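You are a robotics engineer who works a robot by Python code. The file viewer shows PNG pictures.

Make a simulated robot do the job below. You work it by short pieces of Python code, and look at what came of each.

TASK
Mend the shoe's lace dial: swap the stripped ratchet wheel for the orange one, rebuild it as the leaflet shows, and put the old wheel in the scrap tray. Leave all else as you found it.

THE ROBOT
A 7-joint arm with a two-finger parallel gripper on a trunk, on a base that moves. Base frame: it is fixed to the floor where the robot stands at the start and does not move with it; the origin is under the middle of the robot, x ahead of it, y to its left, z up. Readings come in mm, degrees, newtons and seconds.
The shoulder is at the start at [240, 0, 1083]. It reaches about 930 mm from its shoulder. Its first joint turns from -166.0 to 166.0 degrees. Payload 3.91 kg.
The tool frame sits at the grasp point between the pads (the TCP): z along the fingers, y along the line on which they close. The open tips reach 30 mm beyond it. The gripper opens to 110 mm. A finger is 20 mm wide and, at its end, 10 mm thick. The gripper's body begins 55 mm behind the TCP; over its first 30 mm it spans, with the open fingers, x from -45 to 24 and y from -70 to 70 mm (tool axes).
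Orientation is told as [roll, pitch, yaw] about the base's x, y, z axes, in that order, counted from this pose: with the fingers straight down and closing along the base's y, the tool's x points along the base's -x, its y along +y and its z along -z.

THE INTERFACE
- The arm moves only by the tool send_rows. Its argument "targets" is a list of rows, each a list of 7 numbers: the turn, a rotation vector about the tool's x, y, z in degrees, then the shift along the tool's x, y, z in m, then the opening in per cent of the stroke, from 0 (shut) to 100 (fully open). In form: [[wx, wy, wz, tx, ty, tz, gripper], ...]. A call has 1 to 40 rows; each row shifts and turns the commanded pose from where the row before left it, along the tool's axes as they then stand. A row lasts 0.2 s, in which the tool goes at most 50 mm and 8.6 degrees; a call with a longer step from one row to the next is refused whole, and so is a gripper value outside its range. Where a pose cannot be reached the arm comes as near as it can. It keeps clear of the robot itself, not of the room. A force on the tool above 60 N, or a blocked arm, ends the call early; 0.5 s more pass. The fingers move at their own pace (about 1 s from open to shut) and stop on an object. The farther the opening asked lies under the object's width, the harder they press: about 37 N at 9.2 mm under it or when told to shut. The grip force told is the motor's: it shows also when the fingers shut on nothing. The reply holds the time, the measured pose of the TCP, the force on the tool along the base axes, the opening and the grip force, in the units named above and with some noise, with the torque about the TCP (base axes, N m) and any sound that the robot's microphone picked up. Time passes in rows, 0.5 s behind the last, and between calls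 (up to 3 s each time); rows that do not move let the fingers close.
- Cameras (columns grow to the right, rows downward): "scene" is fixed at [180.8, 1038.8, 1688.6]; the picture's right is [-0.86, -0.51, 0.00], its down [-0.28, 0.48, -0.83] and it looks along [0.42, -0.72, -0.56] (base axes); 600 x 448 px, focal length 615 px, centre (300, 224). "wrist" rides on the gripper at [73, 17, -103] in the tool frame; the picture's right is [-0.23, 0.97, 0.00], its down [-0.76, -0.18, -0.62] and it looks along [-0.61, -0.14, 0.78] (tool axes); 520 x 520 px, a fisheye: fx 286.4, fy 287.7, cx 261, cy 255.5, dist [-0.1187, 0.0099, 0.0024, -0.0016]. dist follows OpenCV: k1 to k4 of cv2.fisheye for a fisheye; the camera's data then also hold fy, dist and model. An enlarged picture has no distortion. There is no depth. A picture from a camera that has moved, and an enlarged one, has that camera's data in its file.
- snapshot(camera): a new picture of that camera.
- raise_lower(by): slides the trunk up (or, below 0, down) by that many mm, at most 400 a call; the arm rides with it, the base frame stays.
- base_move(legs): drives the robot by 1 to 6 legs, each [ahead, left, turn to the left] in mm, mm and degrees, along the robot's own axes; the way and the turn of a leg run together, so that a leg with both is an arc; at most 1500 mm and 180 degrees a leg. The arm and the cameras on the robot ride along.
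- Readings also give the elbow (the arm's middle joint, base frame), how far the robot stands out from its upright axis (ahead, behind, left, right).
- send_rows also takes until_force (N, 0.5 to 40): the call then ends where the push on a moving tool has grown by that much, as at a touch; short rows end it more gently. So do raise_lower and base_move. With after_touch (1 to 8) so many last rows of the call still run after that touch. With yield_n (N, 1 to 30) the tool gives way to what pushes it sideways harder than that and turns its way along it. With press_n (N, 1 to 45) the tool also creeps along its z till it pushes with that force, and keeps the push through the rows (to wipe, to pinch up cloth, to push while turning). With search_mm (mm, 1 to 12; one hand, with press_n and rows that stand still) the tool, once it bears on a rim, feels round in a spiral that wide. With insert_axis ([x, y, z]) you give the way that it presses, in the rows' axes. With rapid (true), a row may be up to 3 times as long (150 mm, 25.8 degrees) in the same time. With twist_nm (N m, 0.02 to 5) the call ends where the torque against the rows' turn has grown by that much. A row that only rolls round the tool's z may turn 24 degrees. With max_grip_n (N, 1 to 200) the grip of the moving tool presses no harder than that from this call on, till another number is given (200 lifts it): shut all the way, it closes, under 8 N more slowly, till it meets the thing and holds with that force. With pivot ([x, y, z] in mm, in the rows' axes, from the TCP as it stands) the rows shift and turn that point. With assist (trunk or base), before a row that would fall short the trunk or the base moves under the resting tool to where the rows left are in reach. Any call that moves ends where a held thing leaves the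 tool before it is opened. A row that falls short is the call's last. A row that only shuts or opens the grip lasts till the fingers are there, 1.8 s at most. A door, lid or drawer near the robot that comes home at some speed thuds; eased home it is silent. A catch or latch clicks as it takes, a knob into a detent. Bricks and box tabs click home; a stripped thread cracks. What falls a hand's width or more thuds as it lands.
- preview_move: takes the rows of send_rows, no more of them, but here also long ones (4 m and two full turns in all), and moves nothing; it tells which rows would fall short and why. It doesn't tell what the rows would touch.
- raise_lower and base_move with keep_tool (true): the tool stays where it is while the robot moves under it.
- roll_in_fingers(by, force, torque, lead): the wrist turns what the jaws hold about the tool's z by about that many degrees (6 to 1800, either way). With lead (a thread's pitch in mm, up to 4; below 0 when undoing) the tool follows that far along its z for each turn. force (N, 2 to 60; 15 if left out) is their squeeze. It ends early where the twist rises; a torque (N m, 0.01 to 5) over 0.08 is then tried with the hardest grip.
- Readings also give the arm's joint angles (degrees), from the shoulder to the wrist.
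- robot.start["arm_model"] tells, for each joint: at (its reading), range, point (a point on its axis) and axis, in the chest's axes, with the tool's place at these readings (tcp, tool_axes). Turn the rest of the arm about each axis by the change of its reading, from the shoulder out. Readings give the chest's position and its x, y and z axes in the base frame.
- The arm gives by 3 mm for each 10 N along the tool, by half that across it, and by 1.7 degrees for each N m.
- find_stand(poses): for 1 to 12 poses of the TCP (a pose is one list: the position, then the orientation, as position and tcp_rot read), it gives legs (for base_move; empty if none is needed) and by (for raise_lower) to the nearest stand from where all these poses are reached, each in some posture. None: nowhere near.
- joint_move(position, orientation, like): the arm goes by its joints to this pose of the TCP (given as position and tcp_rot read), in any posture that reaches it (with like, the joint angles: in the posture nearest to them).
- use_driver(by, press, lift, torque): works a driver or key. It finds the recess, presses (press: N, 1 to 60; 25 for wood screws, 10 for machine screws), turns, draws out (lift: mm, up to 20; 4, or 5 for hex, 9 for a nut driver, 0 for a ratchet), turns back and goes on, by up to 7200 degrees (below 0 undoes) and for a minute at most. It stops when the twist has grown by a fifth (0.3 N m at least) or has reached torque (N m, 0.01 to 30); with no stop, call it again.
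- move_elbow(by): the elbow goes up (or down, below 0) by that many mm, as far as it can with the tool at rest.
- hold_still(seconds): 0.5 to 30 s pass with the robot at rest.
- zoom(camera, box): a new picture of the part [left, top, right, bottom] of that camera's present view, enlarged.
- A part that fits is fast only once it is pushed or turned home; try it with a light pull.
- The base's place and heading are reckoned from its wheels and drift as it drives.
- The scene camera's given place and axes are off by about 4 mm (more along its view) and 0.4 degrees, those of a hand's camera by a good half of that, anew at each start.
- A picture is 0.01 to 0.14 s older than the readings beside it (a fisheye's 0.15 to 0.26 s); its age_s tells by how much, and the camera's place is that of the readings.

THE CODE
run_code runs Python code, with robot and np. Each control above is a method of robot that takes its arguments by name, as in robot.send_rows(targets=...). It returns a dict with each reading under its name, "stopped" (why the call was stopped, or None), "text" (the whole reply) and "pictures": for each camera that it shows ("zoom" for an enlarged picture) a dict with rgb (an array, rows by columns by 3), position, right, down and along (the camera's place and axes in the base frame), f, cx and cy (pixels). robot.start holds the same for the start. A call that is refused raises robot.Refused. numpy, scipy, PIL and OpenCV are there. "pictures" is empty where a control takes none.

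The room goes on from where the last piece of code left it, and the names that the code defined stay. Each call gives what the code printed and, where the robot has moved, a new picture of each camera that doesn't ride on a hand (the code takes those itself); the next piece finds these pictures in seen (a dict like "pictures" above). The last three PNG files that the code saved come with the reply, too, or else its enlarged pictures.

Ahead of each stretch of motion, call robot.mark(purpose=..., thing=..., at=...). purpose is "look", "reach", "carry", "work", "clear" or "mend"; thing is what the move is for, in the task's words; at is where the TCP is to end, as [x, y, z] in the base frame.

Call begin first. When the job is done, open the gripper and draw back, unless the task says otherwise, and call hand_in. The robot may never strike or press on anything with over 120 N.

Request:
begin()

```text
The code runs in /workdir/runs/start0.
t: 0.0
position: [478.9, -51.1, 1224.5]
tcp_rot: [-0.2, -0.1, 0.0]
ft_force: [0.4, 0.6, 0.5]
moment: [0.0, 0.02, -0.01]
opening: 110.0
finger_force: 0.0
joint angles: [82.1, 113.5, -38.9, 119.5, -39.6, 115.2, -119.3]
elbow: [305.8, -312.7, 1253.2]
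trunk travel left (down, up): [-598.0, 84.0]
robot x, y, heading: [-1.1, 1.3, 0.0]
stands out: [528.0, 340.0, 340.0, 385.0]
chest position: [139.9, -0.9, 1083.2]
chest axes: [[1.0, 0.0, 0.0], [0.0, 1.0, 0.0], [0.0, 0.0, 1.0]]
at 0 s; pictures: scene
```

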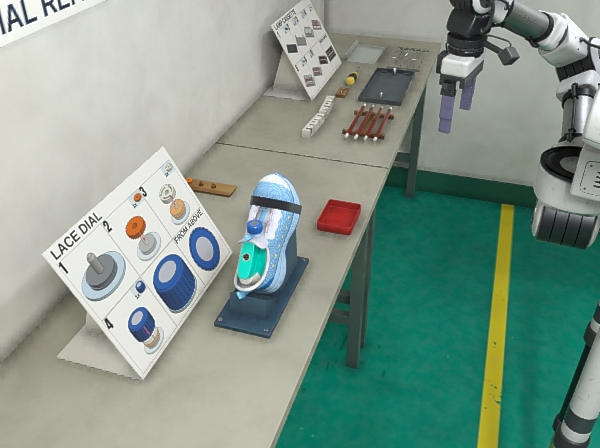

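```python
from PIL import Image
def save(p,name):
    Image.fromarray(np.asarray(p['rgb']).astype(np.uint8)).save(name)
print(robot.start.keys())
print(robot.start['text'])
for k,v in robot.start['pictures'].items():
    print(k,{a:b for a,b in v.items() if a!='rgb'})
print(robot.start['arm_model'])
r=robot.zoom(camera='scene',box=[35,140,245,385]); save(r['pictures']['zoom'],'a.png')
r=robot.zoom(camera='scene',box=[200,160,320,345]); save(r['pictures']['zoom'],'b.png')
r=robot.zoom(camera='scene',box=[170,160,250,220]); save(r['pictures']['zoom'],'c.png')
```

```text
dict_keys(['stopped', 'text', 't', 'position', 'tcp_rot', 'ft_force', 'moment', 'opening', 'finger_force', 'joint angles', 'elbow', 'trunk travel left (down, up)', 'robot x, y, heading', 'stands out', 'chest position', 'chest axes', 'pictures', 'arm_model'])
t: 0.0
position: [478.9, -51.1, 1224.5]
tcp_rot: [-0.2, -0.1, 0.0]
ft_force: [0.4, 0.6, 0.5]
moment: [0.0, 0.02, -0.01]
opening: 110.0
finger_force: 0.0
joint angles: [82.1, 113.5, -38.9, 119.5, -39.6, 115.2, -119.3]
elbow: [305.8, -312.7, 1253.2]
trunk travel left (down, up): [-598.0, 84.0]
robot x, y, heading: [-1.1, 1.3, 0.0]
stands out: [528.0, 340.0, 340.0, 385.0]
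chest position: [139.9, -0.9, 1083.2]
chest axes: [[1.0, 0.0, 0.0], [0.0, 1.0, 0.0], [0.0, 0.0, 1.0]]
scene {'position': array([ 180.8, 1038.8, 1688.6]), 'right': array([-0.8622, -0.5065,  0.    ]), 'down': array([-0.2829,  0.4815, -0.8295]), 'along': array([ 0.4202, -0.7152, -0.5585]), 'f': 615.4, 'cx': 300.0, 'cy': 224.0, 'age_s': 0.078}
wrist {'position': array([ 405.9,  -33.7, 1326.5]), 'right': array([ 0.226 ,  0.9742, -0.001 ]), 'down': array([ 0.7604, -0.1758,  0.6253]), 'along': array([ 0.6089, -0.1421, -0.7804]), 'f': 286.4, 'cx': 261.0, 'cy': 255.5, 'fy': 287.7, 'dist': array([-0.1187,  0.0099,  0.0024, -0.0016]), 'model': 'fisheye', 'age_s': 0.185}
{'at': [82.1, 113.48, -38.89, 119.52, -39.62, 115.16, -119.3], 'range': [[-164.0, 164.0], [-66.0, 124.0], [-147.0, 147.0], [2.0, 147.0], [-164.0, 164.0], [-115.0, 115.0], [-172.0, 172.0]], 'point': [[100.0, 0.0, 100.0], [100.0, 0.0, 0.0], [113.6, -98.1, 43.0], [165.8, -313.2, 168.6], [230.7, -243.2, 242.2], [338.9, -49.9, 346.2], [339.0, -49.9, 276.2]], 'axis': [[0.0, 0.0, -1.0], [-0.9905, -0.1374, 0.0], [0.126, -0.9085, 0.3984], [-0.8053, 0.1408, 0.5759], [0.442, 0.79, 0.4249], [-0.8723, 0.489, -0.0018], [0.0014, -0.0011, -1.0]], 'slides': [False, False, False, False, False, False, False], 'tcp': [339.2, -50.1, 141.2], 'tool_axes': [[-1.0, -0.0005, -0.0014], [-0.0005, 1.0, -0.0011], [0.0014, -0.0011, -1.0]]}
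at 0 s; pictures: a.png, b.png, c.png
```

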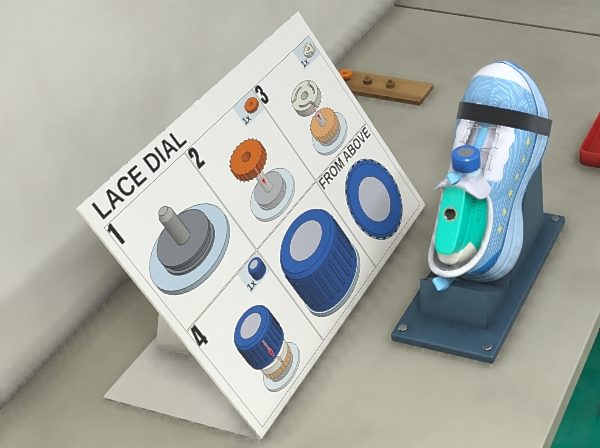

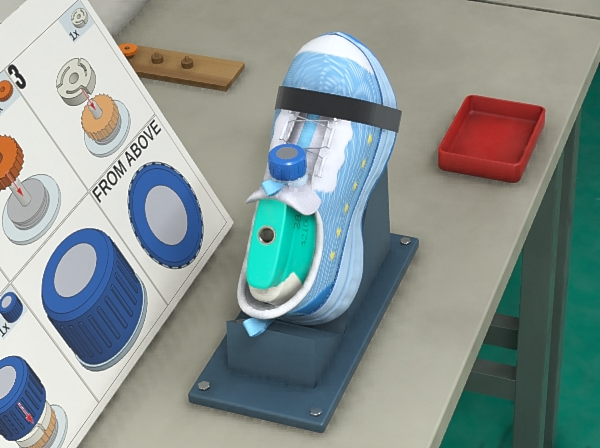

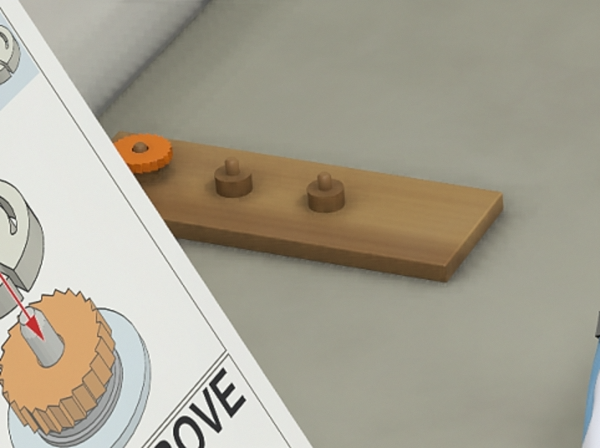

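```python
r=robot.zoom(camera='scene',box=[100,170,200,270]); save(r['pictures']['zoom'],'a.png')
r=robot.zoom(camera='scene',box=[140,155,210,235]); save(r['pictures']['zoom'],'b.png')
r=robot.zoom(camera='scene',box=[100,270,200,370]); save(r['pictures']['zoom'],'c.png')
print({a:b for a,b in r['pictures']['zoom'].items() if a!='rgb'}, r['pictures']['zoom']['rgb'].shape)
```

```text
{'position': array([ 180.8, 1038.8, 1688.6]), 'right': array([-0.8622, -0.5065,  0.    ]), 'down': array([-0.2829,  0.4815, -0.8295]), 'along': array([ 0.4202, -0.7152, -0.5585]), 'f': 2757.1, 'cx': 972.0, 'cy': -206.1, 'age_s': 0.078} (448, 600, 3)
at 0 s; pictures: a.png, b.png, c.png
```

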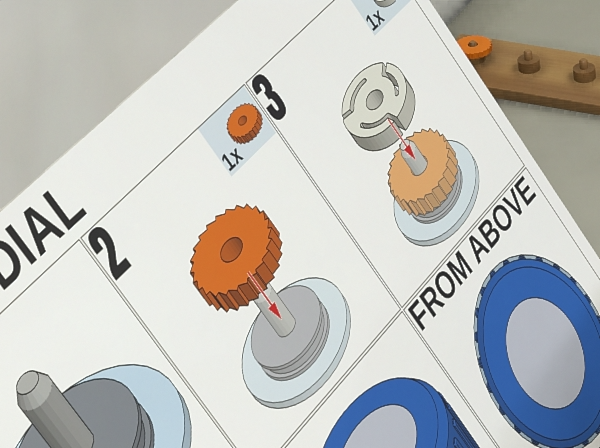

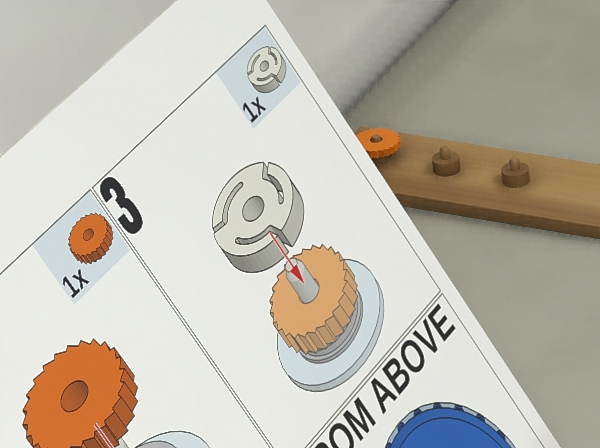

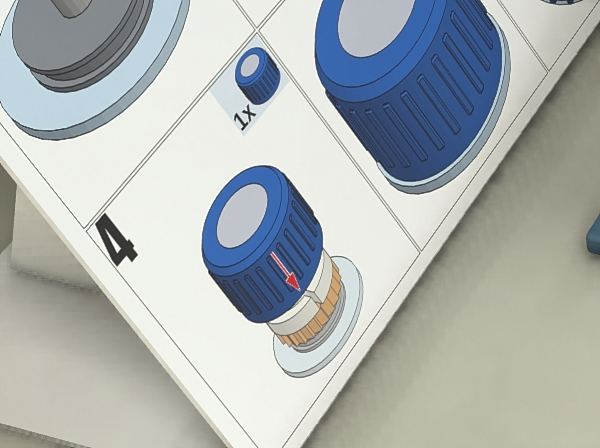

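```python
r=robot.zoom(camera='scene',box=[225,205,285,250]); save(r['pictures']['zoom'],'a.png'); zs_dial=r['pictures']['zoom']
r=robot.zoom(camera='scene',box=[50,225,150,315]); save(r['pictures']['zoom'],'b.png')
r=robot.snapshot(camera='wrist'); save(r['pictures']['wrist'],'c.png'); w0=r['pictures']['wrist']
```

```text
at 0 s; pictures: a.png, b.png, c.png
```

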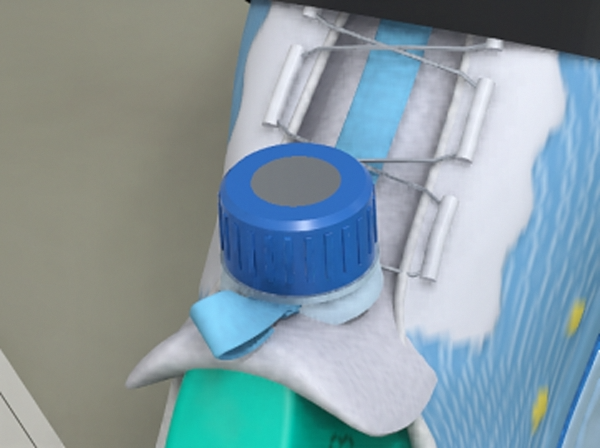

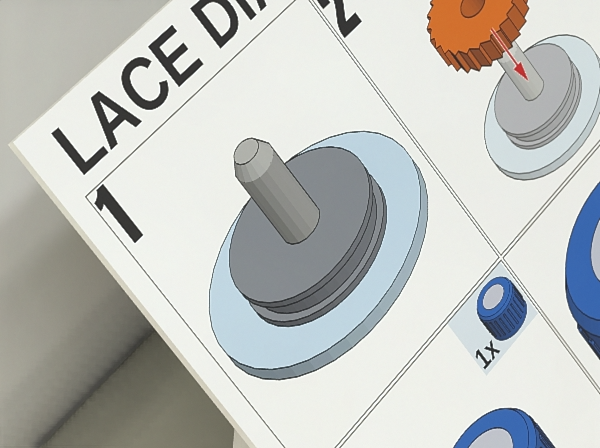

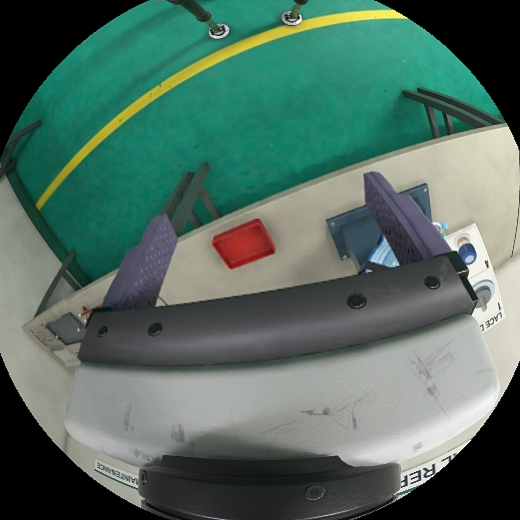

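```python
import cv2
from scipy.spatial.transform import Rotation as Rot
def ray(p,u,v):
    if p.get('model')=='fisheye':
        K=np.array([[p['f'],0,p['cx']],[0,p['fy'],p['cy']],[0,0,1.]])
        xy=cv2.fisheye.undistortPoints(np.array([[[u,v]]],float),K,np.array(p['dist'],float))[0,0]
    else:
        xy=np.array([(u-p['cx'])/p['f'],(v-p['cy'])/p.get('fy',p['f'])])
    d=np.array(p['along'])+xy[0]*np.array(p['right'])+xy[1]*np.array(p['down'])
    return np.array(p['position'],float),d/np.linalg.norm(d)
def proj(p,X):
    X=np.atleast_2d(X)-np.array(p['position'])
    c=np.stack([X@p['right'],X@p['down'],X@p['along']],1)
    if p.get('model')=='fisheye':
        r=np.hypot(c[:,0],c[:,1]); th=np.arctan2(r,c[:,2]); k=p['dist']
        td=th*(1+k[0]*th**2+k[1]*th**4+k[2]*th**6+k[3]*th**8)
        return np.stack([p['cx']+p['f']*td*c[:,0]/r,p['cy']+p['fy']*td*c[:,1]/r],1)
    return np.stack([p['cx']+p['f']*c[:,0]/c[:,2],p['cy']+p.get('fy',p['f'])*c[:,1]/c[:,2]],1)
def onz(p,u,v,z):
    o,d=ray(p,u,v); return o+d*(z-o[2])/d[2]
def tri(obs):
    A=np.zeros((3,3));b=np.zeros(3);R=[]
    for p,u,v in obs:
        o,d=ray(p,u,v);M=np.eye(3)-np.outer(d,d);A+=M;b+=M@o;R.append((M,o))
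    X=np.linalg.solve(A,b)
    return X,[float(np.linalg.norm(M@(X-o))) for M,o in R]
def Z(cam,box,name=None):
    p=robot.zoom(camera=cam,box=[int(round(b)) for b in box])['pictures']['zoom']
    if name: save(p,name)
    return p
np.set_printoptions(precision=2,suppress=True,linewidth=150)
zw1=Z('wrist',[200,200,290,290],'a.png')
zs1=Z('scene',[300,185,380,245],'b.png')
zw2=Z('wrist',[315,165,445,295],'c.png')
print({a:b for a,b in zw1.items() if a!='rgb'})
```

```text
{'position': array([ 405.9,  -33.7, 1326.5]), 'right': array([ 0.23,  0.97, -0.  ]), 'down': array([ 0.76, -0.18,  0.63]), 'along': array([ 0.61, -0.14, -0.78]), 'f': 1601.3, 'cx': 353.8, 'cy': 322.0, 'age_s': 0.185}
at 0 s; pictures: a.png, b.png, c.png
```

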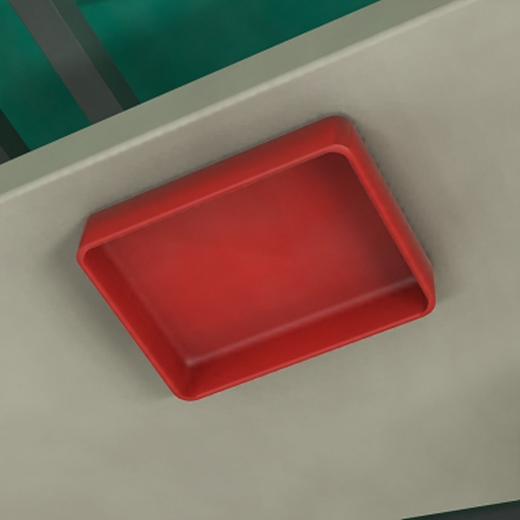

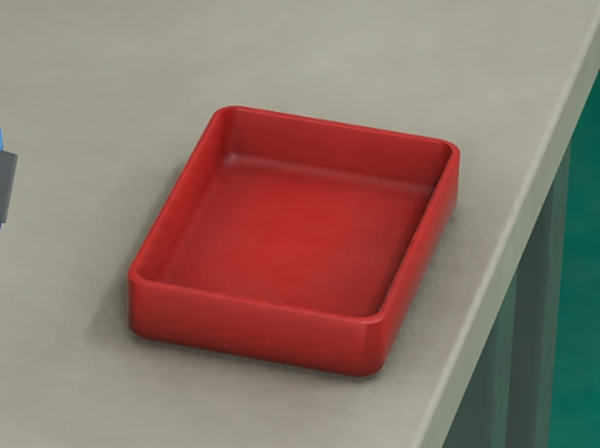

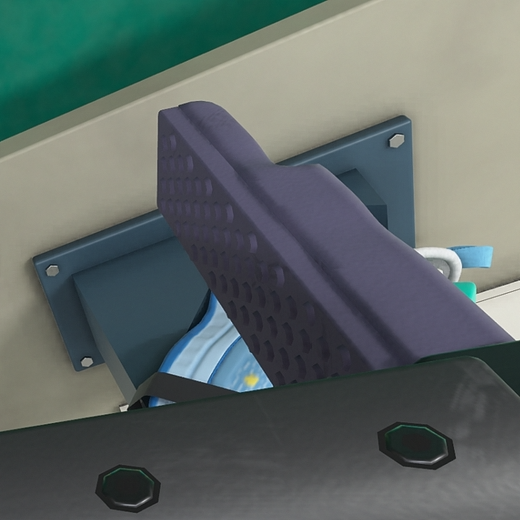

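```python
for a,b in [((80,255),(456,145)),((347,147),(378,321)),((434,312),(130,277)),((184,400),(224,107))]:
    print(tri([(zw1,*a),(zs1,*b)]))
zs2=Z('scene',[200,245,320,345],'a.png')
```

```text
(array([ 735.14, -218.26,  832.15]), [0.7059907132419051, 0.7059907132419717])
(array([ 710.75, -107.72,  831.33]), [1.1550909740431665, 1.1550909740431914])
(array([795.52, -92.12, 828.83]), [0.704146287898011, 0.7041462878979649])
(array([ 817.81, -201.87,  830.02]), [0.07024913674697911, 0.07024913674706396])
at 0 s; pictures: a.png
```

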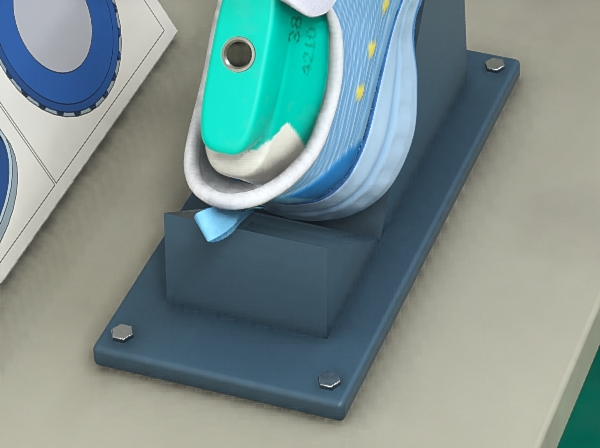

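```python
b1=tri([(zw2,53,270),(zs2,495,63)]);b2=tri([(zw2,397,141),(zs2,329,379)]);print(b1,b2)
zb=(b1[0][2]+b2[0][2])/2
b3=onz(zs2,122,331,zb);b4=onz(zw2,87,362,zb);print(b3,b4)
for z in range(920,1021,10): print(z,onz(zs_dial,296,181,z))
zs3=Z('scene',[170,160,250,220])
for z in (815,825,835):
    print([onz(zs3,*q,z) for q in [(140,147),(232,160),(324,175),(503,193),(446,267)]])
sc=robot.start['pictures']['scene']
print([onz(sc,*q,806) for q in [(143,379),(232,251),(57,357),(277,447),(389,168)]])
```

```text
(array([755.09,  45.27, 817.29]), [0.1542557111841571, 0.15425571118415815]) (array([703.61, 284.18, 814.8 ]), [0.7475915562386716, 0.74759155623858])
[801.51 307.42 816.05] [855.51  67.43 816.05]
920 [848.46 103.23 920.  ]
930 [839.77 115.4  930.  ]
940 [831.08 127.57 940.  ]
950 [822.4  139.74 950.  ]
960 [813.71 151.92 960.  ]
970 [805.02 164.09 970.  ]
980 [796.34 176.26 980.  ]
990 [787.65 188.43 990.  ]
1000 [ 778.96  200.61 1000.  ]
1010 [ 770.28  212.78 1010.  ]
1020 [ 761.59  224.95 1020.  ]
[array([1225.9 , -113.99,  815.  ]), array([1189.51, -123.89,  815.  ]), array([1152.56, -132.5 ,  815.  ]), array([1086.56, -155.74,  815.  ]), array([1073.62, -101.52,  815.  ])]
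[array([1213.93, -100.79,  825.  ]), array([1177.97, -110.59,  825.  ]), array([1141.44, -119.1 ,  825.  ]), array([1076.19, -142.07,  825.  ]), array([1063.4 ,  -88.46,  825.  ])]
[array([1201.97,  -87.6 ,  835.  ]), array([1166.42,  -97.28,  835.  ]), array([1130.31, -105.69,  835.  ]), array([1065.82, -128.39,  835.  ]), array([1053.18,  -75.41,  835.  ])]
[array([835.09, 504.35, 806.  ]), array([927.15,  92.09, 806.  ]), array([1017.63,  546.95,  806.  ]), array([540.29, 502.73, 806.  ]), array([ 767.81, -481.97,  806.  ])]
at 0 s; pictures: 015_zoom.png
```

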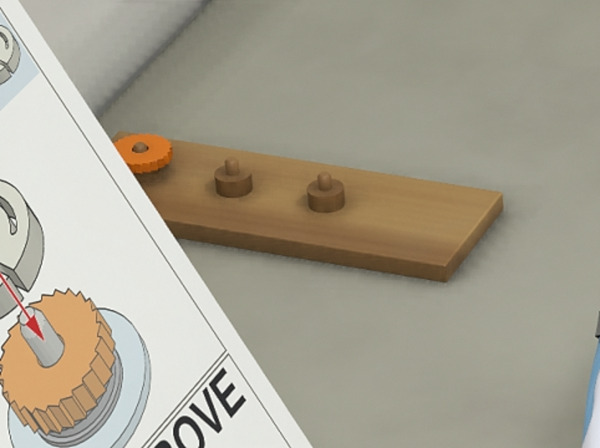

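```python
print('leg',onz(sc,353,365,0),onz(sc,410,196,0))
print('wall',[onz(sc,*q,804) for q in [(0,362),(70,295),(190,168),(262,97)]])
print('legs wrist',[onz(w0,*q,0) for q in [(205,166),(187,174),(408,94),(420,90)]])
poses=[[771,212,1010,0,0,12],[771,212,1110,0,0,12],[1210,-97,850,0,0,12],[1210,-97,950,0,0,12],[1095,-120,850,0,0,12],[765,-155,850,0,0,12],[765,-155,1080,0,0,12]]
print(robot.find_stand(poses=poses))
p=Z('scene',[400,0,600,448],'a.png')
p=Z('scene',[300,160,460,400],'b.png')
```

```text
leg [ 814.97 -424.1    -0.  ] [ 1085.34 -1644.89     0.  ]
wall [array([1104.09,  610.69,  804.  ]), array([1140.58,  402.8 ,  804.  ]), array([1279.75, -185.46,  804.  ]), array([1395.44, -750.18,  804.  ])]
legs wrist [array([ 821.47, -419.09,    0.  ]), array([ 836.62, -524.26,    0.  ]), array([580.84, 698.87,   0.  ]), array([550.46, 787.15,   0.  ])]
{'stopped': None, 'text': 'legs: [[375.0, 75.0, 0.0]]\nby: -100.0', 'legs': [[375.0, 75.0, 0.0]], 'by': -100.0, 'pictures': {}}
at 0 s; pictures: scene, a.png, b.png
```

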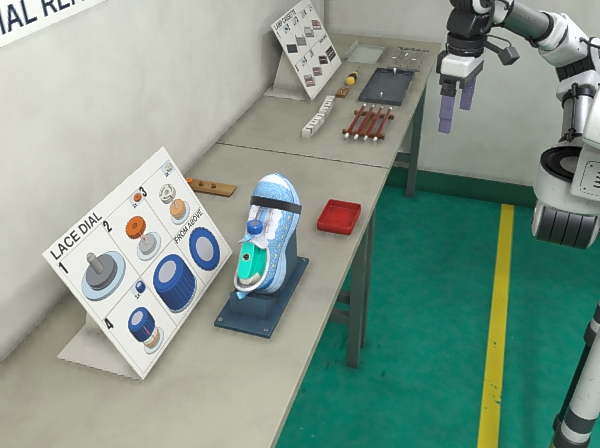

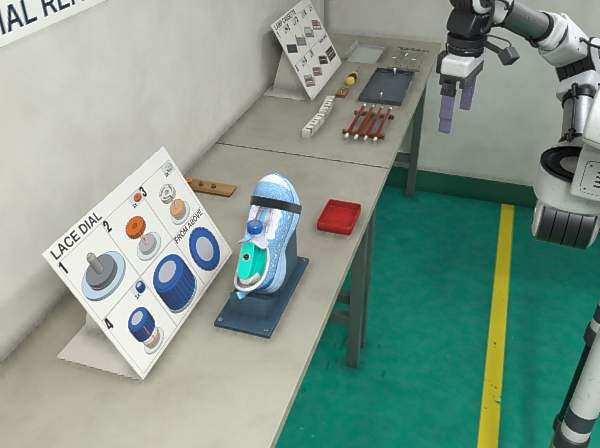

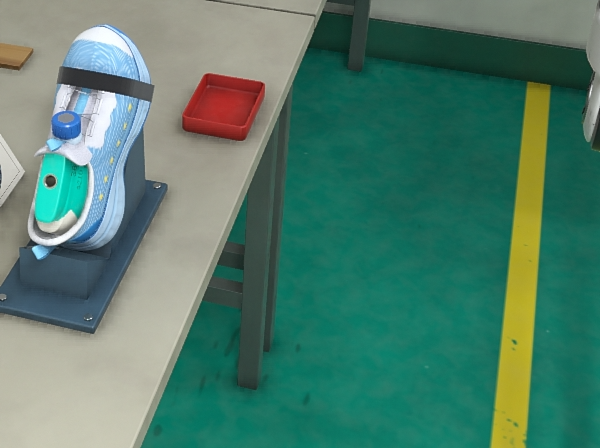

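```python
print([onz(zs3,*q,804) for q in [(100,113),(208,0)]])
pw=Z('scene',[170,80,290,200],'a.png')
ph=Z('scene',[420,0,600,140],'b.png')
pt=Z('scene',[480,100,600,270],'c.png')
print(proj(sc,[[240,0,1083],[478.9,-51.1,1224.5],[140,0,1083],[240,0,950],[240,0,850],[240,0,750]]))
print([onz(w0,*q,0) for q in [(218,32),(292,18)]])
```

```text
[array([1269.47, -141.53,  804.  ]), array([1291.57, -236.99,  804.  ])]
[[564.35 215.89]
 [455.98 105.49]
 [624.65 231.93]
 [547.71 273.92]
 [536.52 312.96]
 [526.3  348.62]]
[array([ 129.23, -172.34,    0.  ]), array([124.71, 175.55,   0.  ])]
at 0 s; pictures: a.png, b.png, c.png
```

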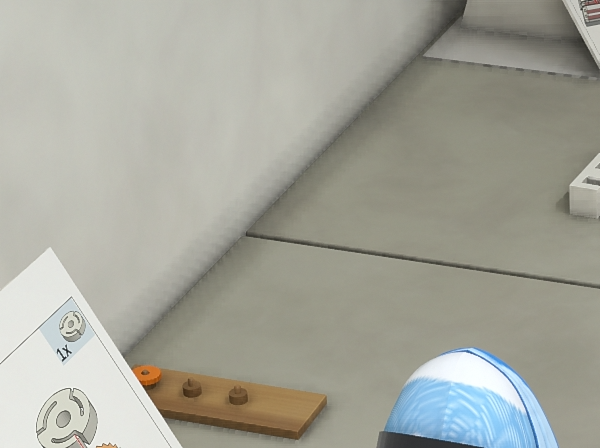

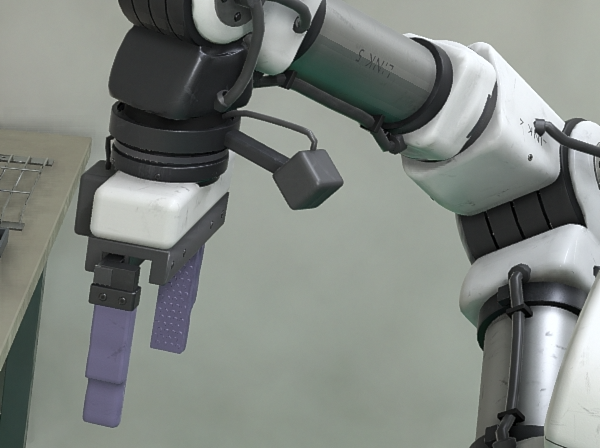

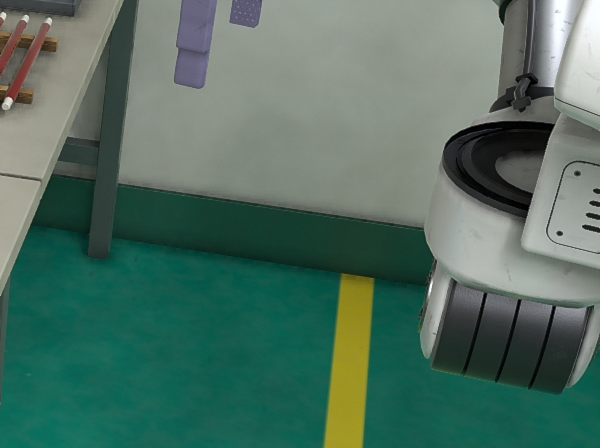

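```python
pc=Z('scene',[280,0,380,75],'a.png')
pf=Z('scene',[380,130,540,250],'b.png')
pl=Z('scene',[0,270,140,400],'c.png')
```

```text
at 0 s; pictures: a.png, b.png, c.png
```

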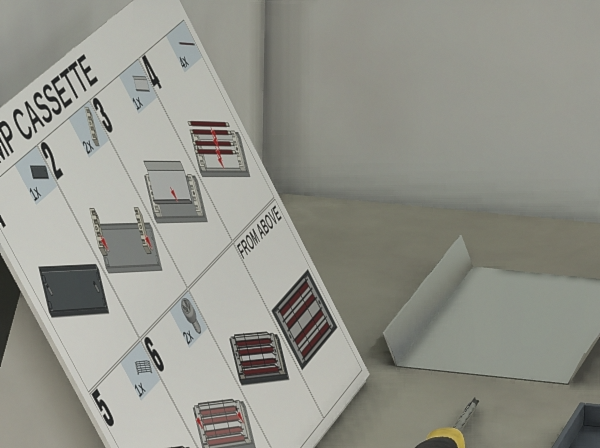

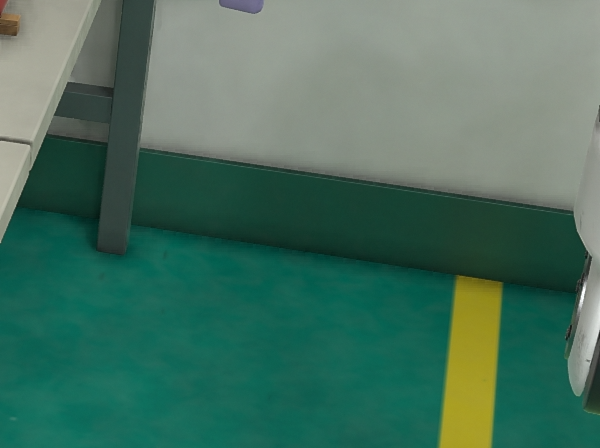

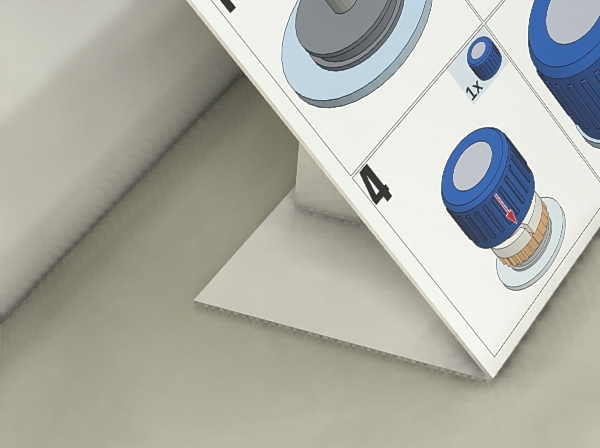

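```python
th=np.radians(12.4); TX=np.array([np.cos(th),np.sin(th),0]); TY=np.array([-np.sin(th),np.cos(th),0])
f1=onz(pf,20,207,0);f2=onz(pf,570,292,0);print(f1,f2,f1@TY,f2@TY)
for wy in (f1@TY, f1@TY-15):
    o,d=ray(pc,265,100); t=(wy-o@TY)/(d@TY); C=o+t*d; print('corner',C,C@TX)
print('back edge',onz(zs3,100,113,804)@TX,'wheel',np.array([1210,-97,0])@TX,'front',np.array([540.3,502.7,0])@TX,np.array([767.8,-482,0])@TX)
print('table end',onz(pc,285,193,804)@TY,onz(pc,590,222,804)@TY)
am=robot.start['arm_model']
q0=np.array(am['at']);rng=np.array(am['range']);P=np.array(am['point']);AX=np.array(am['axis']);AX/=np.linalg.norm(AX,axis=1)[:,None]
def fk(q,full=False):
    R=np.eye(3);t=np.zeros(3);pts=[];axs=[]
    for i in range(7):
        pts.append(R@P[i]+t);axs.append(R@AX[i])
        Ri=cv2.Rodrigues(AX[i]*np.radians(q[i]-q0[i]))[0]
        t=t+R@(P[i]-Ri@P[i]);R=R@Ri
    p=R@np.array(am['tcp'])+t;Rt=R@np.array(am['tool_axes']).T
    return (p,Rt,np.array(pts),np.array(axs)) if full else (p,Rt)
R0=np.diag([-1.,1,-1])
def Rof(rpy): return Rot.from_euler('xyz',rpy,degrees=True).as_matrix()@R0
from scipy.optimize import least_squares
def ik(p,R,qs,w=0.02):
    mid=rng.mean(1);half=(rng[:,1]-rng[:,0])/2
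    def f(q):
        a,B=fk(q)
        return np.r_[a-p,Rot.from_matrix(B@R.T).as_rotvec()*400,w*50*((q-mid)/half)**6]
    s=least_squares(f,np.clip(qs,rng[:,0]+.01,rng[:,1]-.01),bounds=(rng[:,0],rng[:,1]),max_nfev=60)
    return s.x,np.linalg.norm(s.fun[:6])
for bx,by,bz in [(375,75,-100),(340,0,-60),(330,-40,-60),(320,0,-80),(330,0,0),(330,60,-60)]:
    ch=np.array([140+bx,by,1083+bz]);q=q0.copy();print(bx,by,bz)
    for ps in [poses[1],poses[0],poses[3],poses[2],poses[6],poses[5]]:
        q,e=ik(np.array(ps[:3])-ch,Rof(ps[3:]),q)
        print('   ',ps[:3],q.round(0),round(e,1),(fk(q,True)[2][3]+ch).round(0))
```

```text
[ 1243.69 -1679.05     0.  ] [  501.36 -1848.91     0.  ] -1906.950352959009 -1913.4395938435
corner [ 1598.   -1601.16   867.21] 1216.8935430735867
corner [ 1605.37 -1614.89   862.94] 1221.146046025557
back edge 1209.4695231105386 wheel 1160.944130049138 front 635.6434809508336 646.3865476104496
table end -1877.1189409955643 -1878.2412642752627
375 75 -100
    [771, 212, 1110] [ 40. 117. -36. 126. -34. 109. -82.] 0.0 [ 865. -106. 1171.]
    [771, 212, 1010] [ 41. 110. -45. 140. -42. 100. -80.] 0.0 [ 882. -121. 1128.]
    [1210, -97, 950] [  49.   97.  -73.   68.  -90.  109. -172.] 7.0 [ 872. -173. 1038.]
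    [1210, -97, 850] [  52.   97.  -88.   72.  -84.   94. -172.] 0.0 [ 861. -187. 1028.]
    [765, -155, 1080] [ 121.  106.  -44.  123.  -47.  115. -172.] 9.7 [ 461. -228. 1107.]
    [765, -155, 850] [ 124.   76.  -70.  145.  -81.  113. -172.] 0.1 [ 443. -235.  911.]
340 0 -60
    [771, 212, 1110] [ 25. 115. -50. 122. -46. 106. -79.] 0.0 [ 879. -111. 1193.]
    [771, 212, 1010] [ 26. 108. -60. 134. -56.  97. -77.] 0.0 [ 897. -121. 1150.]
    [1210, -97, 950] [  41.  102.  -87.   63.  -80.   98. -169.] 0.0 [ 869. -204. 1100.]
    [1210, -97, 850] [  42.   95.  -92.   67.  -85.   90. -167.] 0.0 [ 869. -216. 1051.]
    [765, -155, 1080] [ 114.  108.  -45.  132.  -45.  107. -159.] 0.0 [ 469. -318. 1156.]
    [765, -155, 850] [ 113.   86.  -81.  147.  -83.   98. -157.] 25.6 [ 473. -345. 1006.]
330 -40 -60
    [771, 212, 1110] [ 18. 115. -54. 117. -50. 106. -78.] 0.0 [ 882. -110. 1193.]
    [771, 212, 1010] [ 19. 108. -64. 129. -59.  98. -76.] 0.0 [ 900. -120. 1149.]
    [1210, -97, 950] [  36.  103.  -88.   61.  -80.   97. -166.] 0.0 [ 874. -220. 1102.]
    [1210, -97, 850] [  38.   95.  -92.   66.  -85.   90. -164.] 0.0 [ 875. -233. 1052.]
    [765, -155, 1080] [ 107.  109.  -44.  134.  -43.  105. -150.] 0.0 [ 495. -364. 1166.]
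    [765, -155, 850] [ 103.   84.  -80.  147.  -82.  101. -148.] 38.9 [ 523. -397.  993.]
320 0 -80
    [771, 212, 1110] [ 26. 116. -50. 118. -46. 108. -83.] 0.0 [ 853. -114. 1182.]
    [771, 212, 1010] [ 27. 109. -59. 130. -55.  99. -81.] 0.0 [ 871. -127. 1138.]
    [1210, -97, 950] [  36.   99.  -78.   55.  -90.  105. -172.] 3.1 [ 868. -180. 1064.]
    [1210, -97, 850] [  39.   96.  -91.   60.  -85.   92. -171.] 0.0 [ 862. -196. 1038.]
    [765, -155, 1080] [ 110.  110.  -46.  128.  -45.  108. -158.] 0.0 [ 472. -319. 1149.]
    [765, -155, 850] [ 111.   92.  -79.  147.  -79.   95. -155.] 8.9 [ 465. -349. 1022.]
330 0 0
    [771, 212, 1110] [ 27. 110. -56. 129. -52. 101. -80.] 0.0 [ 879. -122. 1227.]
    [771, 212, 1010] [ 27. 104. -69. 139. -65.  93. -77.] 0.0 [ 894. -127. 1183.]
    [1210, -97, 950] [  40.   97.  -90.   63.  -83.   93. -169.] 0.0 [ 865. -204. 1129.]
    [1210, -97, 850] [  41.   90.  -95.   64.  -88.   86. -169.] 0.0 [ 866. -207. 1081.]
    [765, -155, 1080] [ 112.  103.  -53.  139.  -53.  103. -157.] 0.0 [ 464. -330. 1186.]
    [765, -155, 850] [ 112.   92.  -97.  147.  -94.   85. -157.] 19.2 [ 470. -347. 1090.]
330 60 -60
    [771, 212, 1110] [ 40. 114. -45. 127. -42. 106. -88.] 0.0 [ 831. -123. 1193.]
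    [771, 212, 1010] [ 40. 107. -56. 139. -53.  97. -85.] 0.0 [ 847. -136. 1150.]
    [1210, -97, 950] [  44.   97.  -79.   62.  -90.  102. -172.] 21.0 [ 850. -163. 1072.]
    [1210, -97, 850] [  45.   92.  -88.   64.  -90.   92. -172.] 14.5 [ 848. -171. 1036.]
    [765, -155, 1080] [ 115.  106.  -50.  126.  -52.  110. -169.] 0.0 [ 449. -259. 1144.]
    [765, -155, 850] [ 120.   93.  -84.  144.  -84.   91. -168.] 0.0 [ 422. -269. 1045.]
at 0 s; pictures: none, as the robot has not moved
```

```python
def onTX(p,u,v,c):
    o,d=ray(p,u,v); return o+d*(c-o@TX)/(d@TX)
toe=onTX(sc,277,173,798.5);strap=onTX(sc,268,200,798.5);print(toe,strap)
def segd(a,b,x):
    t=np.clip((x-a)@(b-a)/((b-a)@(b-a)),0,1);return np.linalg.norm(a+t*(b-a)-x)
for bx,by,bz in [(335,0,0),(335,25,0),(320,20,0)]:
    ch=np.array([140+bx,by,1083+bz]);q=q0.copy();print(bx,by,bz)
    for ps in [[771,212,1110,0,0,-60],[771,212,1020,0,0,-60],[950,50,1100,0,0,-30],[1210,-97,950,0,0,5],[1210,-97,850,0,0,5],[1206,-98,850,0,-8,5],[790,-100,1080,0,0,-60],[772,-165,845,0,0,-78]]:
        q,e=ik(np.array(ps[:3])-ch,Rof(ps[3:]),q);pts=fk(q,True)[2]+ch
        print('   ',ps,q.round(0),round(e,1),pts[3].round(0),round(segd(pts[1],pts[3],toe)),round(segd(pts[3],pts[5],toe)))
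print(robot.preview_move(targets=[[0,0,45,-0.1,0,0,100]]))
```

```text
[ 799.68   81.39 1051.66] [ 787.43  137.08 1018.15]
335 0 0
    [771, 212, 1110, 0, 0, -60] [ 26. 110. -56. 130. -52. 101.  -7.] 0.0 [ 884. -120. 1227.] 187 224
    [771, 212, 1020, 0, 0, -60] [ 26. 105. -67. 138. -63.  93.  -4.] 0.0 [ 898. -125. 1187.] 177 160
    [950, 50, 1100, 0, 0, -30] [ 57. 110. -66. 117. -61. 101. -83.] 0.0 [ 784. -261. 1222.] 234 279
    [1210, -97, 950, 0, 0, 5] [  41.   98.  -91.   65.  -82.   93. -162.] 0.0 [ 866. -208. 1134.] 203 308
    [1210, -97, 850, 0, 0, 5] [  41.   91.  -96.   66.  -87.   85. -161.] 0.0 [ 868. -212. 1084.] 200 301
    [1206, -98, 850, 0, -8, 5] [  47.   91.  -96.   76.  -91.   77. -156.] 0.0 [ 845. -240. 1084.] 212 315
    [790, -100, 1080, 0, 0, -60] [104. 108. -53. 140. -50.  98. -75.] 0.0 [ 523. -333. 1214.] 241 296
    [772, -165, 845, 0, 0, -78] [113.  92. -98. 147. -95.  84. -68.] 11.6 [ 466. -345. 1091.] 241 255
335 25 0
    [771, 212, 1110, 0, 0, -60] [ 32. 110. -53. 132. -50. 100.  -9.] 0.0 [ 871. -124. 1227.] 181 223
    [771, 212, 1020, 0, 0, -60] [ 32. 105. -65. 141. -62.  93.  -7.] 0.0 [ 885. -129. 1188.] 171 159
    [950, 50, 1100, 0, 0, -30] [ 61. 110. -66. 117. -61. 101. -87.] 0.0 [ 765. -250. 1222.] 225 275
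    [1210, -97, 950, 0, 0, 5] [  43.   98.  -91.   63.  -83.   93. -164.] 0.0 [ 861. -191. 1132.] 187 290
    [1210, -97, 850, 0, 0, 5] [  43.   90.  -95.   64.  -87.   85. -164.] 0.0 [ 863. -194. 1082.] 184 284
    [1206, -98, 850, 0, -8, 5] [  49.   91.  -95.   74.  -91.   78. -159.] 0.0 [ 838. -223. 1083.] 198 300
    [790, -100, 1080, 0, 0, -60] [108. 108. -54. 139. -51.  98. -80.] 0.0 [ 500. -304. 1214.] 234 296
    [772, -165, 845, 0, 0, -78] [116.  95. -99. 146. -95.  81. -72.] 0.0 [ 447. -312. 1108.] 234 248
320 20 0
    [771, 212, 1110, 0, 0, -60] [ 32. 110. -55. 130. -52. 101. -11.] 0.0 [ 857. -128. 1227.] 192 223
    [771, 212, 1020, 0, 0, -60] [ 32. 105. -67. 139. -63.  93.  -9.] 0.0 [ 870. -134. 1187.] 182 159
    [950, 50, 1100, 0, 0, -30] [ 59. 110. -67. 114. -62. 101. -87.] 0.0 [ 761. -247. 1221.] 238 275
    [1210, -97, 950, 0, 0, 5] [  39.   98.  -91.   58.  -83.   93. -166.] 0.0 [ 858. -179. 1131.] 191 278
    [1210, -97, 850, 0, 0, 5] [  40.   90.  -95.   59.  -87.   86. -166.] 0.0 [ 859. -183. 1080.] 188 272
    [1206, -98, 850, 0, -8, 5] [  46.   90.  -95.   70.  -91.   78. -161.] 0.0 [ 835. -215. 1081.] 204 293
    [790, -100, 1080, 0, 0, -60] [104. 108. -56. 137. -52.  98. -79.] 0.0 [ 506. -313. 1214.] 249 296
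    [772, -165, 845, 0, 0, -78] [113.  95. -99. 145. -94.  81. -70.] 0.0 [ 452. -325. 1107.] 249 248
{'stopped': None, 'text': 'every row is in reach', 'every row is in reach': '', 'pictures': {}}
at 0 s; pictures: scene
```

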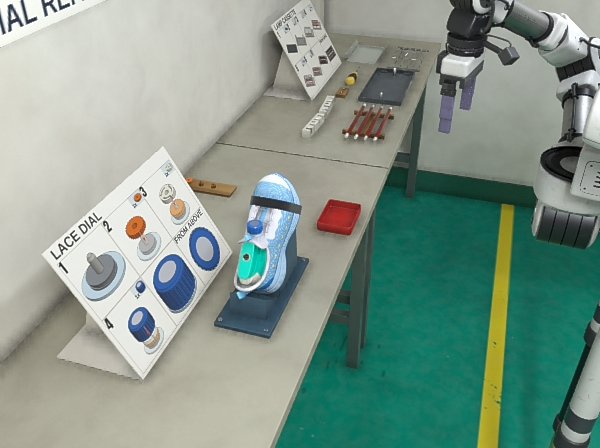

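```python
Z('wrist',[150,0,350,120],'a.png');Z('scene',[480,280,600,448],'b.png');
```

```text
at 0 s; pictures: a.png, b.png
```

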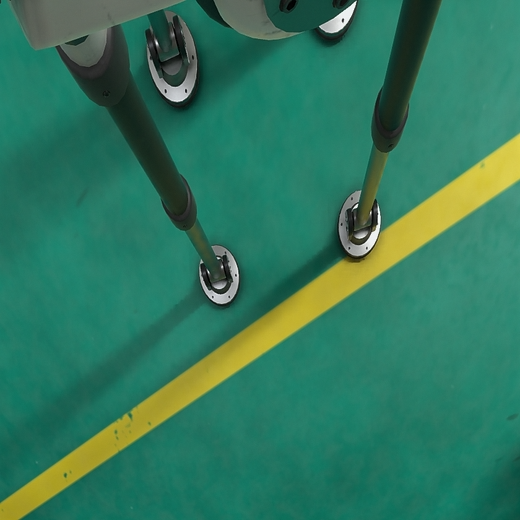

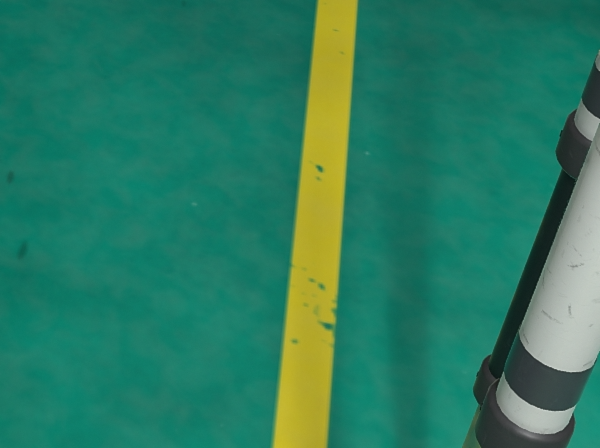

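```python
robot.mark(purpose='reach',thing='lace dial cap',at=[799,-31,1224])
r=robot.base_move(legs=[[320,20,0]]);print(r['text'])
r=robot.snapshot(camera='wrist');w1=r['pictures']['wrist'];save(w1,'a.png');print(r['text'])
print(proj(w1,[[771,212,1010],[1210,-97,828]]))
```

```text
t: 2.5
position: [801.7, -26.6, 1224.3]
tcp_rot: [0.0, -0.1, 0.2]
ft_force: [-0.1, -0.3, -0.7]
moment: [-0.01, -0.01, -0.01]
opening: 110.0
finger_force: 0.1
joint angles: [82.1, 113.5, -38.9, 119.5, -39.6, 115.2, -119.3]
elbow: [630.9, -288.9, 1251.8]
trunk travel left (down, up): [-598.0, 84.0]
robot x, y, heading: [323.1, 20.6, -0.0]
stands out: [529.0, 340.0, 340.0, 385.0]
chest position: [463.5, 21.6, 1082.5]
chest axes: [[1.0, 0.0033, -0.0003], [-0.0033, 1.0, 0.0001], [0.0003, -0.0001, 1.0]]
taken
[[435.66  96.78]
 [270.34 284.64]]
at 2 s; pictures: scene, a.png
```

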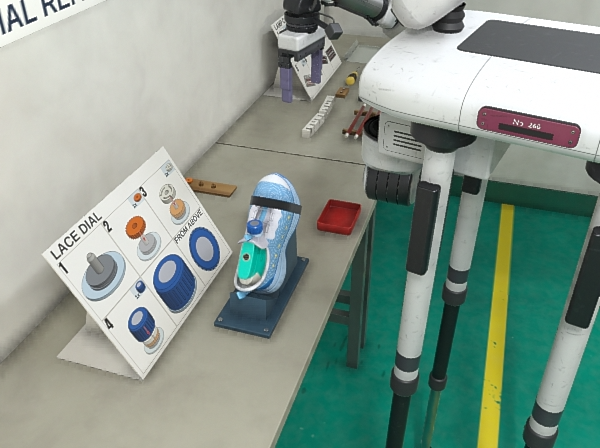

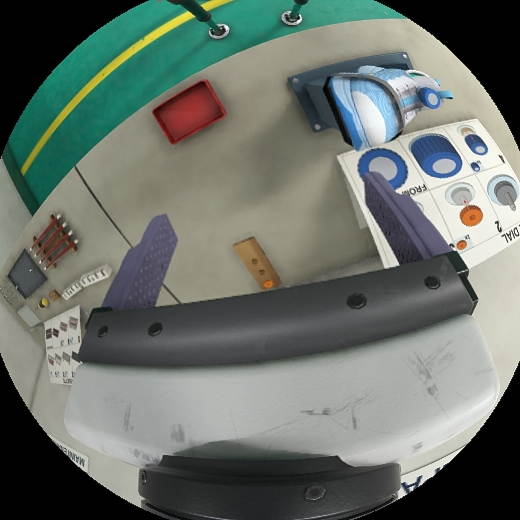

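```python
w1d=Z('wrist',[405,70,460,125],'a.png');w1r=Z('wrist',[222,228,297,303],'b.png');w1s=Z('wrist',[280,20,470,210],'c.png');w1t=Z('wrist',[140,65,235,160])
save(w1t,'t.png');save(w1d,'a.png');save(w1r,'b.png');save(w1s,'c.png')
```

```text
at 2 s; pictures: a.png, b.png, c.png
```

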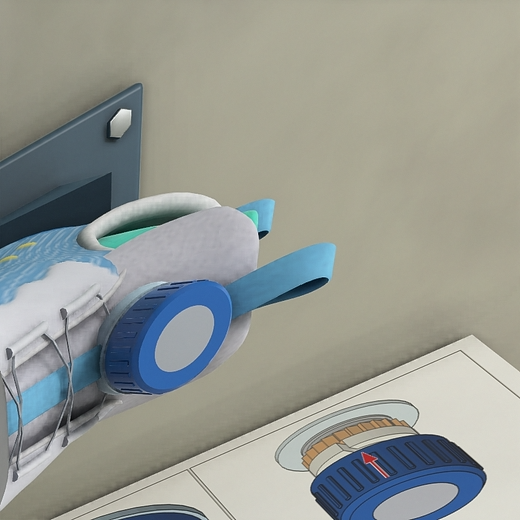

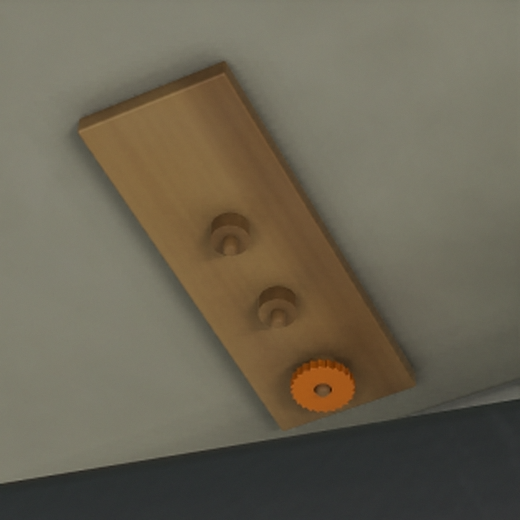

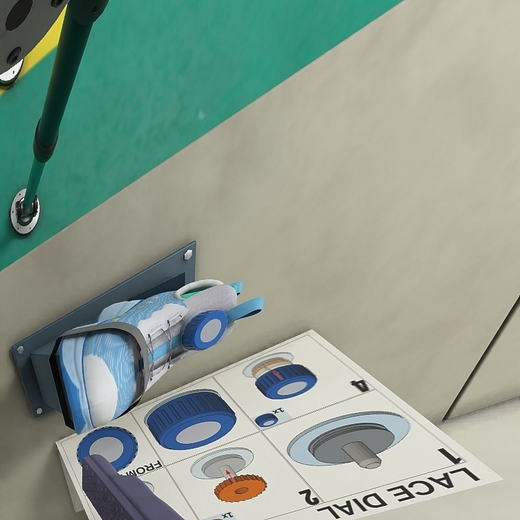

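```python
print('cap',tri([(w1d,184,338),(zs_dial,296,181)]))
print('loop tip',tri([(w1d,334,244),(zs_dial,218,358)]),tri([(w1d,331,281),(zs_dial,190,308)]))
print('wheel pin',tri([(w1r,323,391),(zs3,140,146)]))
print('peg2',tri([(w1r,278,321),(zs3,232,161)]))
print('peg1',tri([(w1r,230,249),(zs3,324,176)]))
print('rack corners',tri([(w1r,80,129),(zs3,503,193)]),tri([(w1r,224,72),(zs3,446,267)]))
print('bolt',tri([(w1d,122,123),(zs2,329,379)]))
print('leaflet corner',tri([(w1s,311,329),(sc,143,379)]),tri([(w1s,502,479),(sc,42,253)]))
for u,v in [(277,173)]:
    for z in (1000,1020,1040,1060):
        X=onz(sc,u,v,z);print(X,proj(w1s,X))
```

```text
cap (array([ 774.53,  208.19, 1006.3 ]), [0.8833997932387339, 0.8833997932385833])
loop tip (array([760.78, 255.72, 996.89]), [0.46738356842841905, 0.46738356842834605]) (array([ 769.57,  252.71, 1004.06]), [0.9664543704441418, 0.9664543704440043])
wheel pin (array([1214.31, -101.6 ,  824.65]), [0.34319850065182556, 0.3431985006513589])
peg2 (array([1177.03, -109.75,  825.03]), [0.2898294122047025, 0.2898294122050424])
peg1 (array([1140.78, -118.25,  825.19]), [0.007114625095189926, 0.007114625095177874])
rack corners (array([1087.57, -156.36,  814.72]), [0.5278552516594014, 0.527855251659513]) (array([1077.36, -105.35,  812.3 ]), [0.7294167136425992, 0.7294167136422512])
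bolt (array([705.67, 284.08, 813.69]), [2.2393168184569725, 2.239316818457177])
leaflet corner (array([837.54, 503.15, 804.  ]), [0.8162536534450423, 0.8162536534451632]) (array([ 985.21,  535.79, 1062.14]), [0.644761397450188, 0.6447613974503207])
[ 849.87    3.74 1000.  ] [[ 13.85 448.94]]
[ 830.44   33.8  1020.  ] [[ 38.5 433. ]]
[ 811.01   63.86 1040.  ] [[ 69.13 413.2 ]]
[ 791.57   93.93 1060.  ] [[108.2  387.94]]
at 2 s; pictures: none, as the robot has not moved
```

```python
from scipy.spatial.transform import Slerp
S={'p':np.array([801.7,-26.6,1224.3]),'R':Rof([0,-0.1,0.2]),'g':100.0}
last=None
def show(r):
    print({k:r.get(k) for k in ('stopped','t','position','tcp_rot','ft_force','moment','opening','finger_force','joint angles')})
    known=('stopped','text','t','position','tcp_rot','ft_force','moment','opening','finger_force','joint angles','elbow','trunk travel left (down, up)','robot x, y, heading','stands out','chest position','chest axes','pictures')
    ex={k:v for k,v in r.items() if k not in known}
    if ex: print('  extra',ex)
def rows_of(poses,p,R):
    rows=[]
    for pp,RR,g in poses:
        rows.append([*map(float,np.degrees(Rot.from_matrix(R.T@RR).as_rotvec())),*map(float,R.T@(pp-p)/1000),float(np.clip(g,0,100))]);p,R=pp,RR
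    return rows
def path(wps,R1=None,g=None,v=40,w=7,blend=60,rot=(0,1),gr=(0,0.7),p0=None,Rs=None,nmin=2):
    p0=S['p'] if p0 is None else p0;Rs=S['R'] if Rs is None else Rs
    R1=Rs if R1 is None else R1;g=S['g'] if g is None else g
    W=[np.array(p0,float)]+[np.array(x,float) for x in wps];pts=[W[0]]
    for i in range(1,len(W)-1):
        a=W[i-1]-W[i];b=W[i+1]-W[i];la,lb=np.linalg.norm(a),np.linalg.norm(b)
        A=W[i]+a/la*min(blend,la/2);B=W[i]+b/lb*min(blend,lb/2)
        for t in np.linspace(0,1,20): pts.append((1-t)**2*A+2*t*(1-t)*W[i]+t*t*B)
    pts.append(W[-1]);pts=np.array(pts)
    s=np.r_[0,np.cumsum(np.linalg.norm(np.diff(pts,axis=0),axis=1)+1e-9)];L=s[-1]
    ang=np.degrees(Rot.from_matrix(Rs.T@R1).magnitude())/(rot[1]-rot[0])
    n=max(nmin,int(np.ceil(max(L/v,ang/w)/0.75)))
    tt=np.linspace(0,1,401);vv=np.clip(np.minimum(tt,1-tt)/0.25,0,1);cc=np.cumsum(vv);cc/=cc[-1]
    sl=Slerp([0,1],Rot.from_matrix([Rs,R1]));out=[]
    for k in range(1,n+1):
        u=np.interp(k/n,tt,cc)
        out.append((np.array([np.interp(u*L,s,pts[:,j]) for j in range(3)]),sl(np.clip((u-rot[0])/(rot[1]-rot[0]),0,1)).as_matrix(),S['g']+(g-S['g'])*np.clip((u-gr[0])/(gr[1]-gr[0]),0,1)))
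    return out
def run(poses,pre=False,quiet=False,**kw):
    global last
    rows=rows_of(poses,S['p'],S['R'])
    if pre:
        print(len(rows),robot.preview_move(targets=rows)['text']);return
    r=robot.send_rows(targets=rows,**kw);last=r
    S['p'],S['R'],S['g']=poses[-1]
    if r['stopped']:
        S['p']=np.array(r['position']);S['R']=Rof(r['tcp_rot'])
    if not quiet: show(r)
    return r
RD=Rof([0,0,-75])
pp=path([[774.5,208.2,1150],[774.5,208.2,1085]],RD,g=45,blend=100)
run(pp,pre=True)
fL110=Z('wrist',[115,200,205,290],'a.png');fR110=Z('wrist',[345,160,435,250],'b.png')
print({a:b for a,b in w1.items() if a!='rgb'})
for i in range(3):
    q=robot.snapshot(camera='wrist')['pictures']['wrist'];print(q['position'],q['along'].tolist())
```

```text
15 every row is in reach
{'position': array([ 730. ,   -9.7, 1324.6]), 'right': array([ 0.22,  0.97, -0.  ]), 'down': array([ 0.76, -0.17,  0.62]), 'along': array([ 0.61, -0.14, -0.78]), 'f': 286.4, 'cx': 261.0, 'cy': 255.5, 'fy': 287.7, 'dist': array([-0.12,  0.01,  0.  , -0.  ]), 'model': 'fisheye', 'age_s': 0.181}
[ 730.    -9.7 1324.6] [0.6086, -0.1402, -0.781]
[ 730.    -9.7 1324.6] [0.6086, -0.1402, -0.781]
[ 730.    -9.7 1324.6] [0.6086, -0.1402, -0.781]
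at 2 s; pictures: scene, a.png, b.png
```

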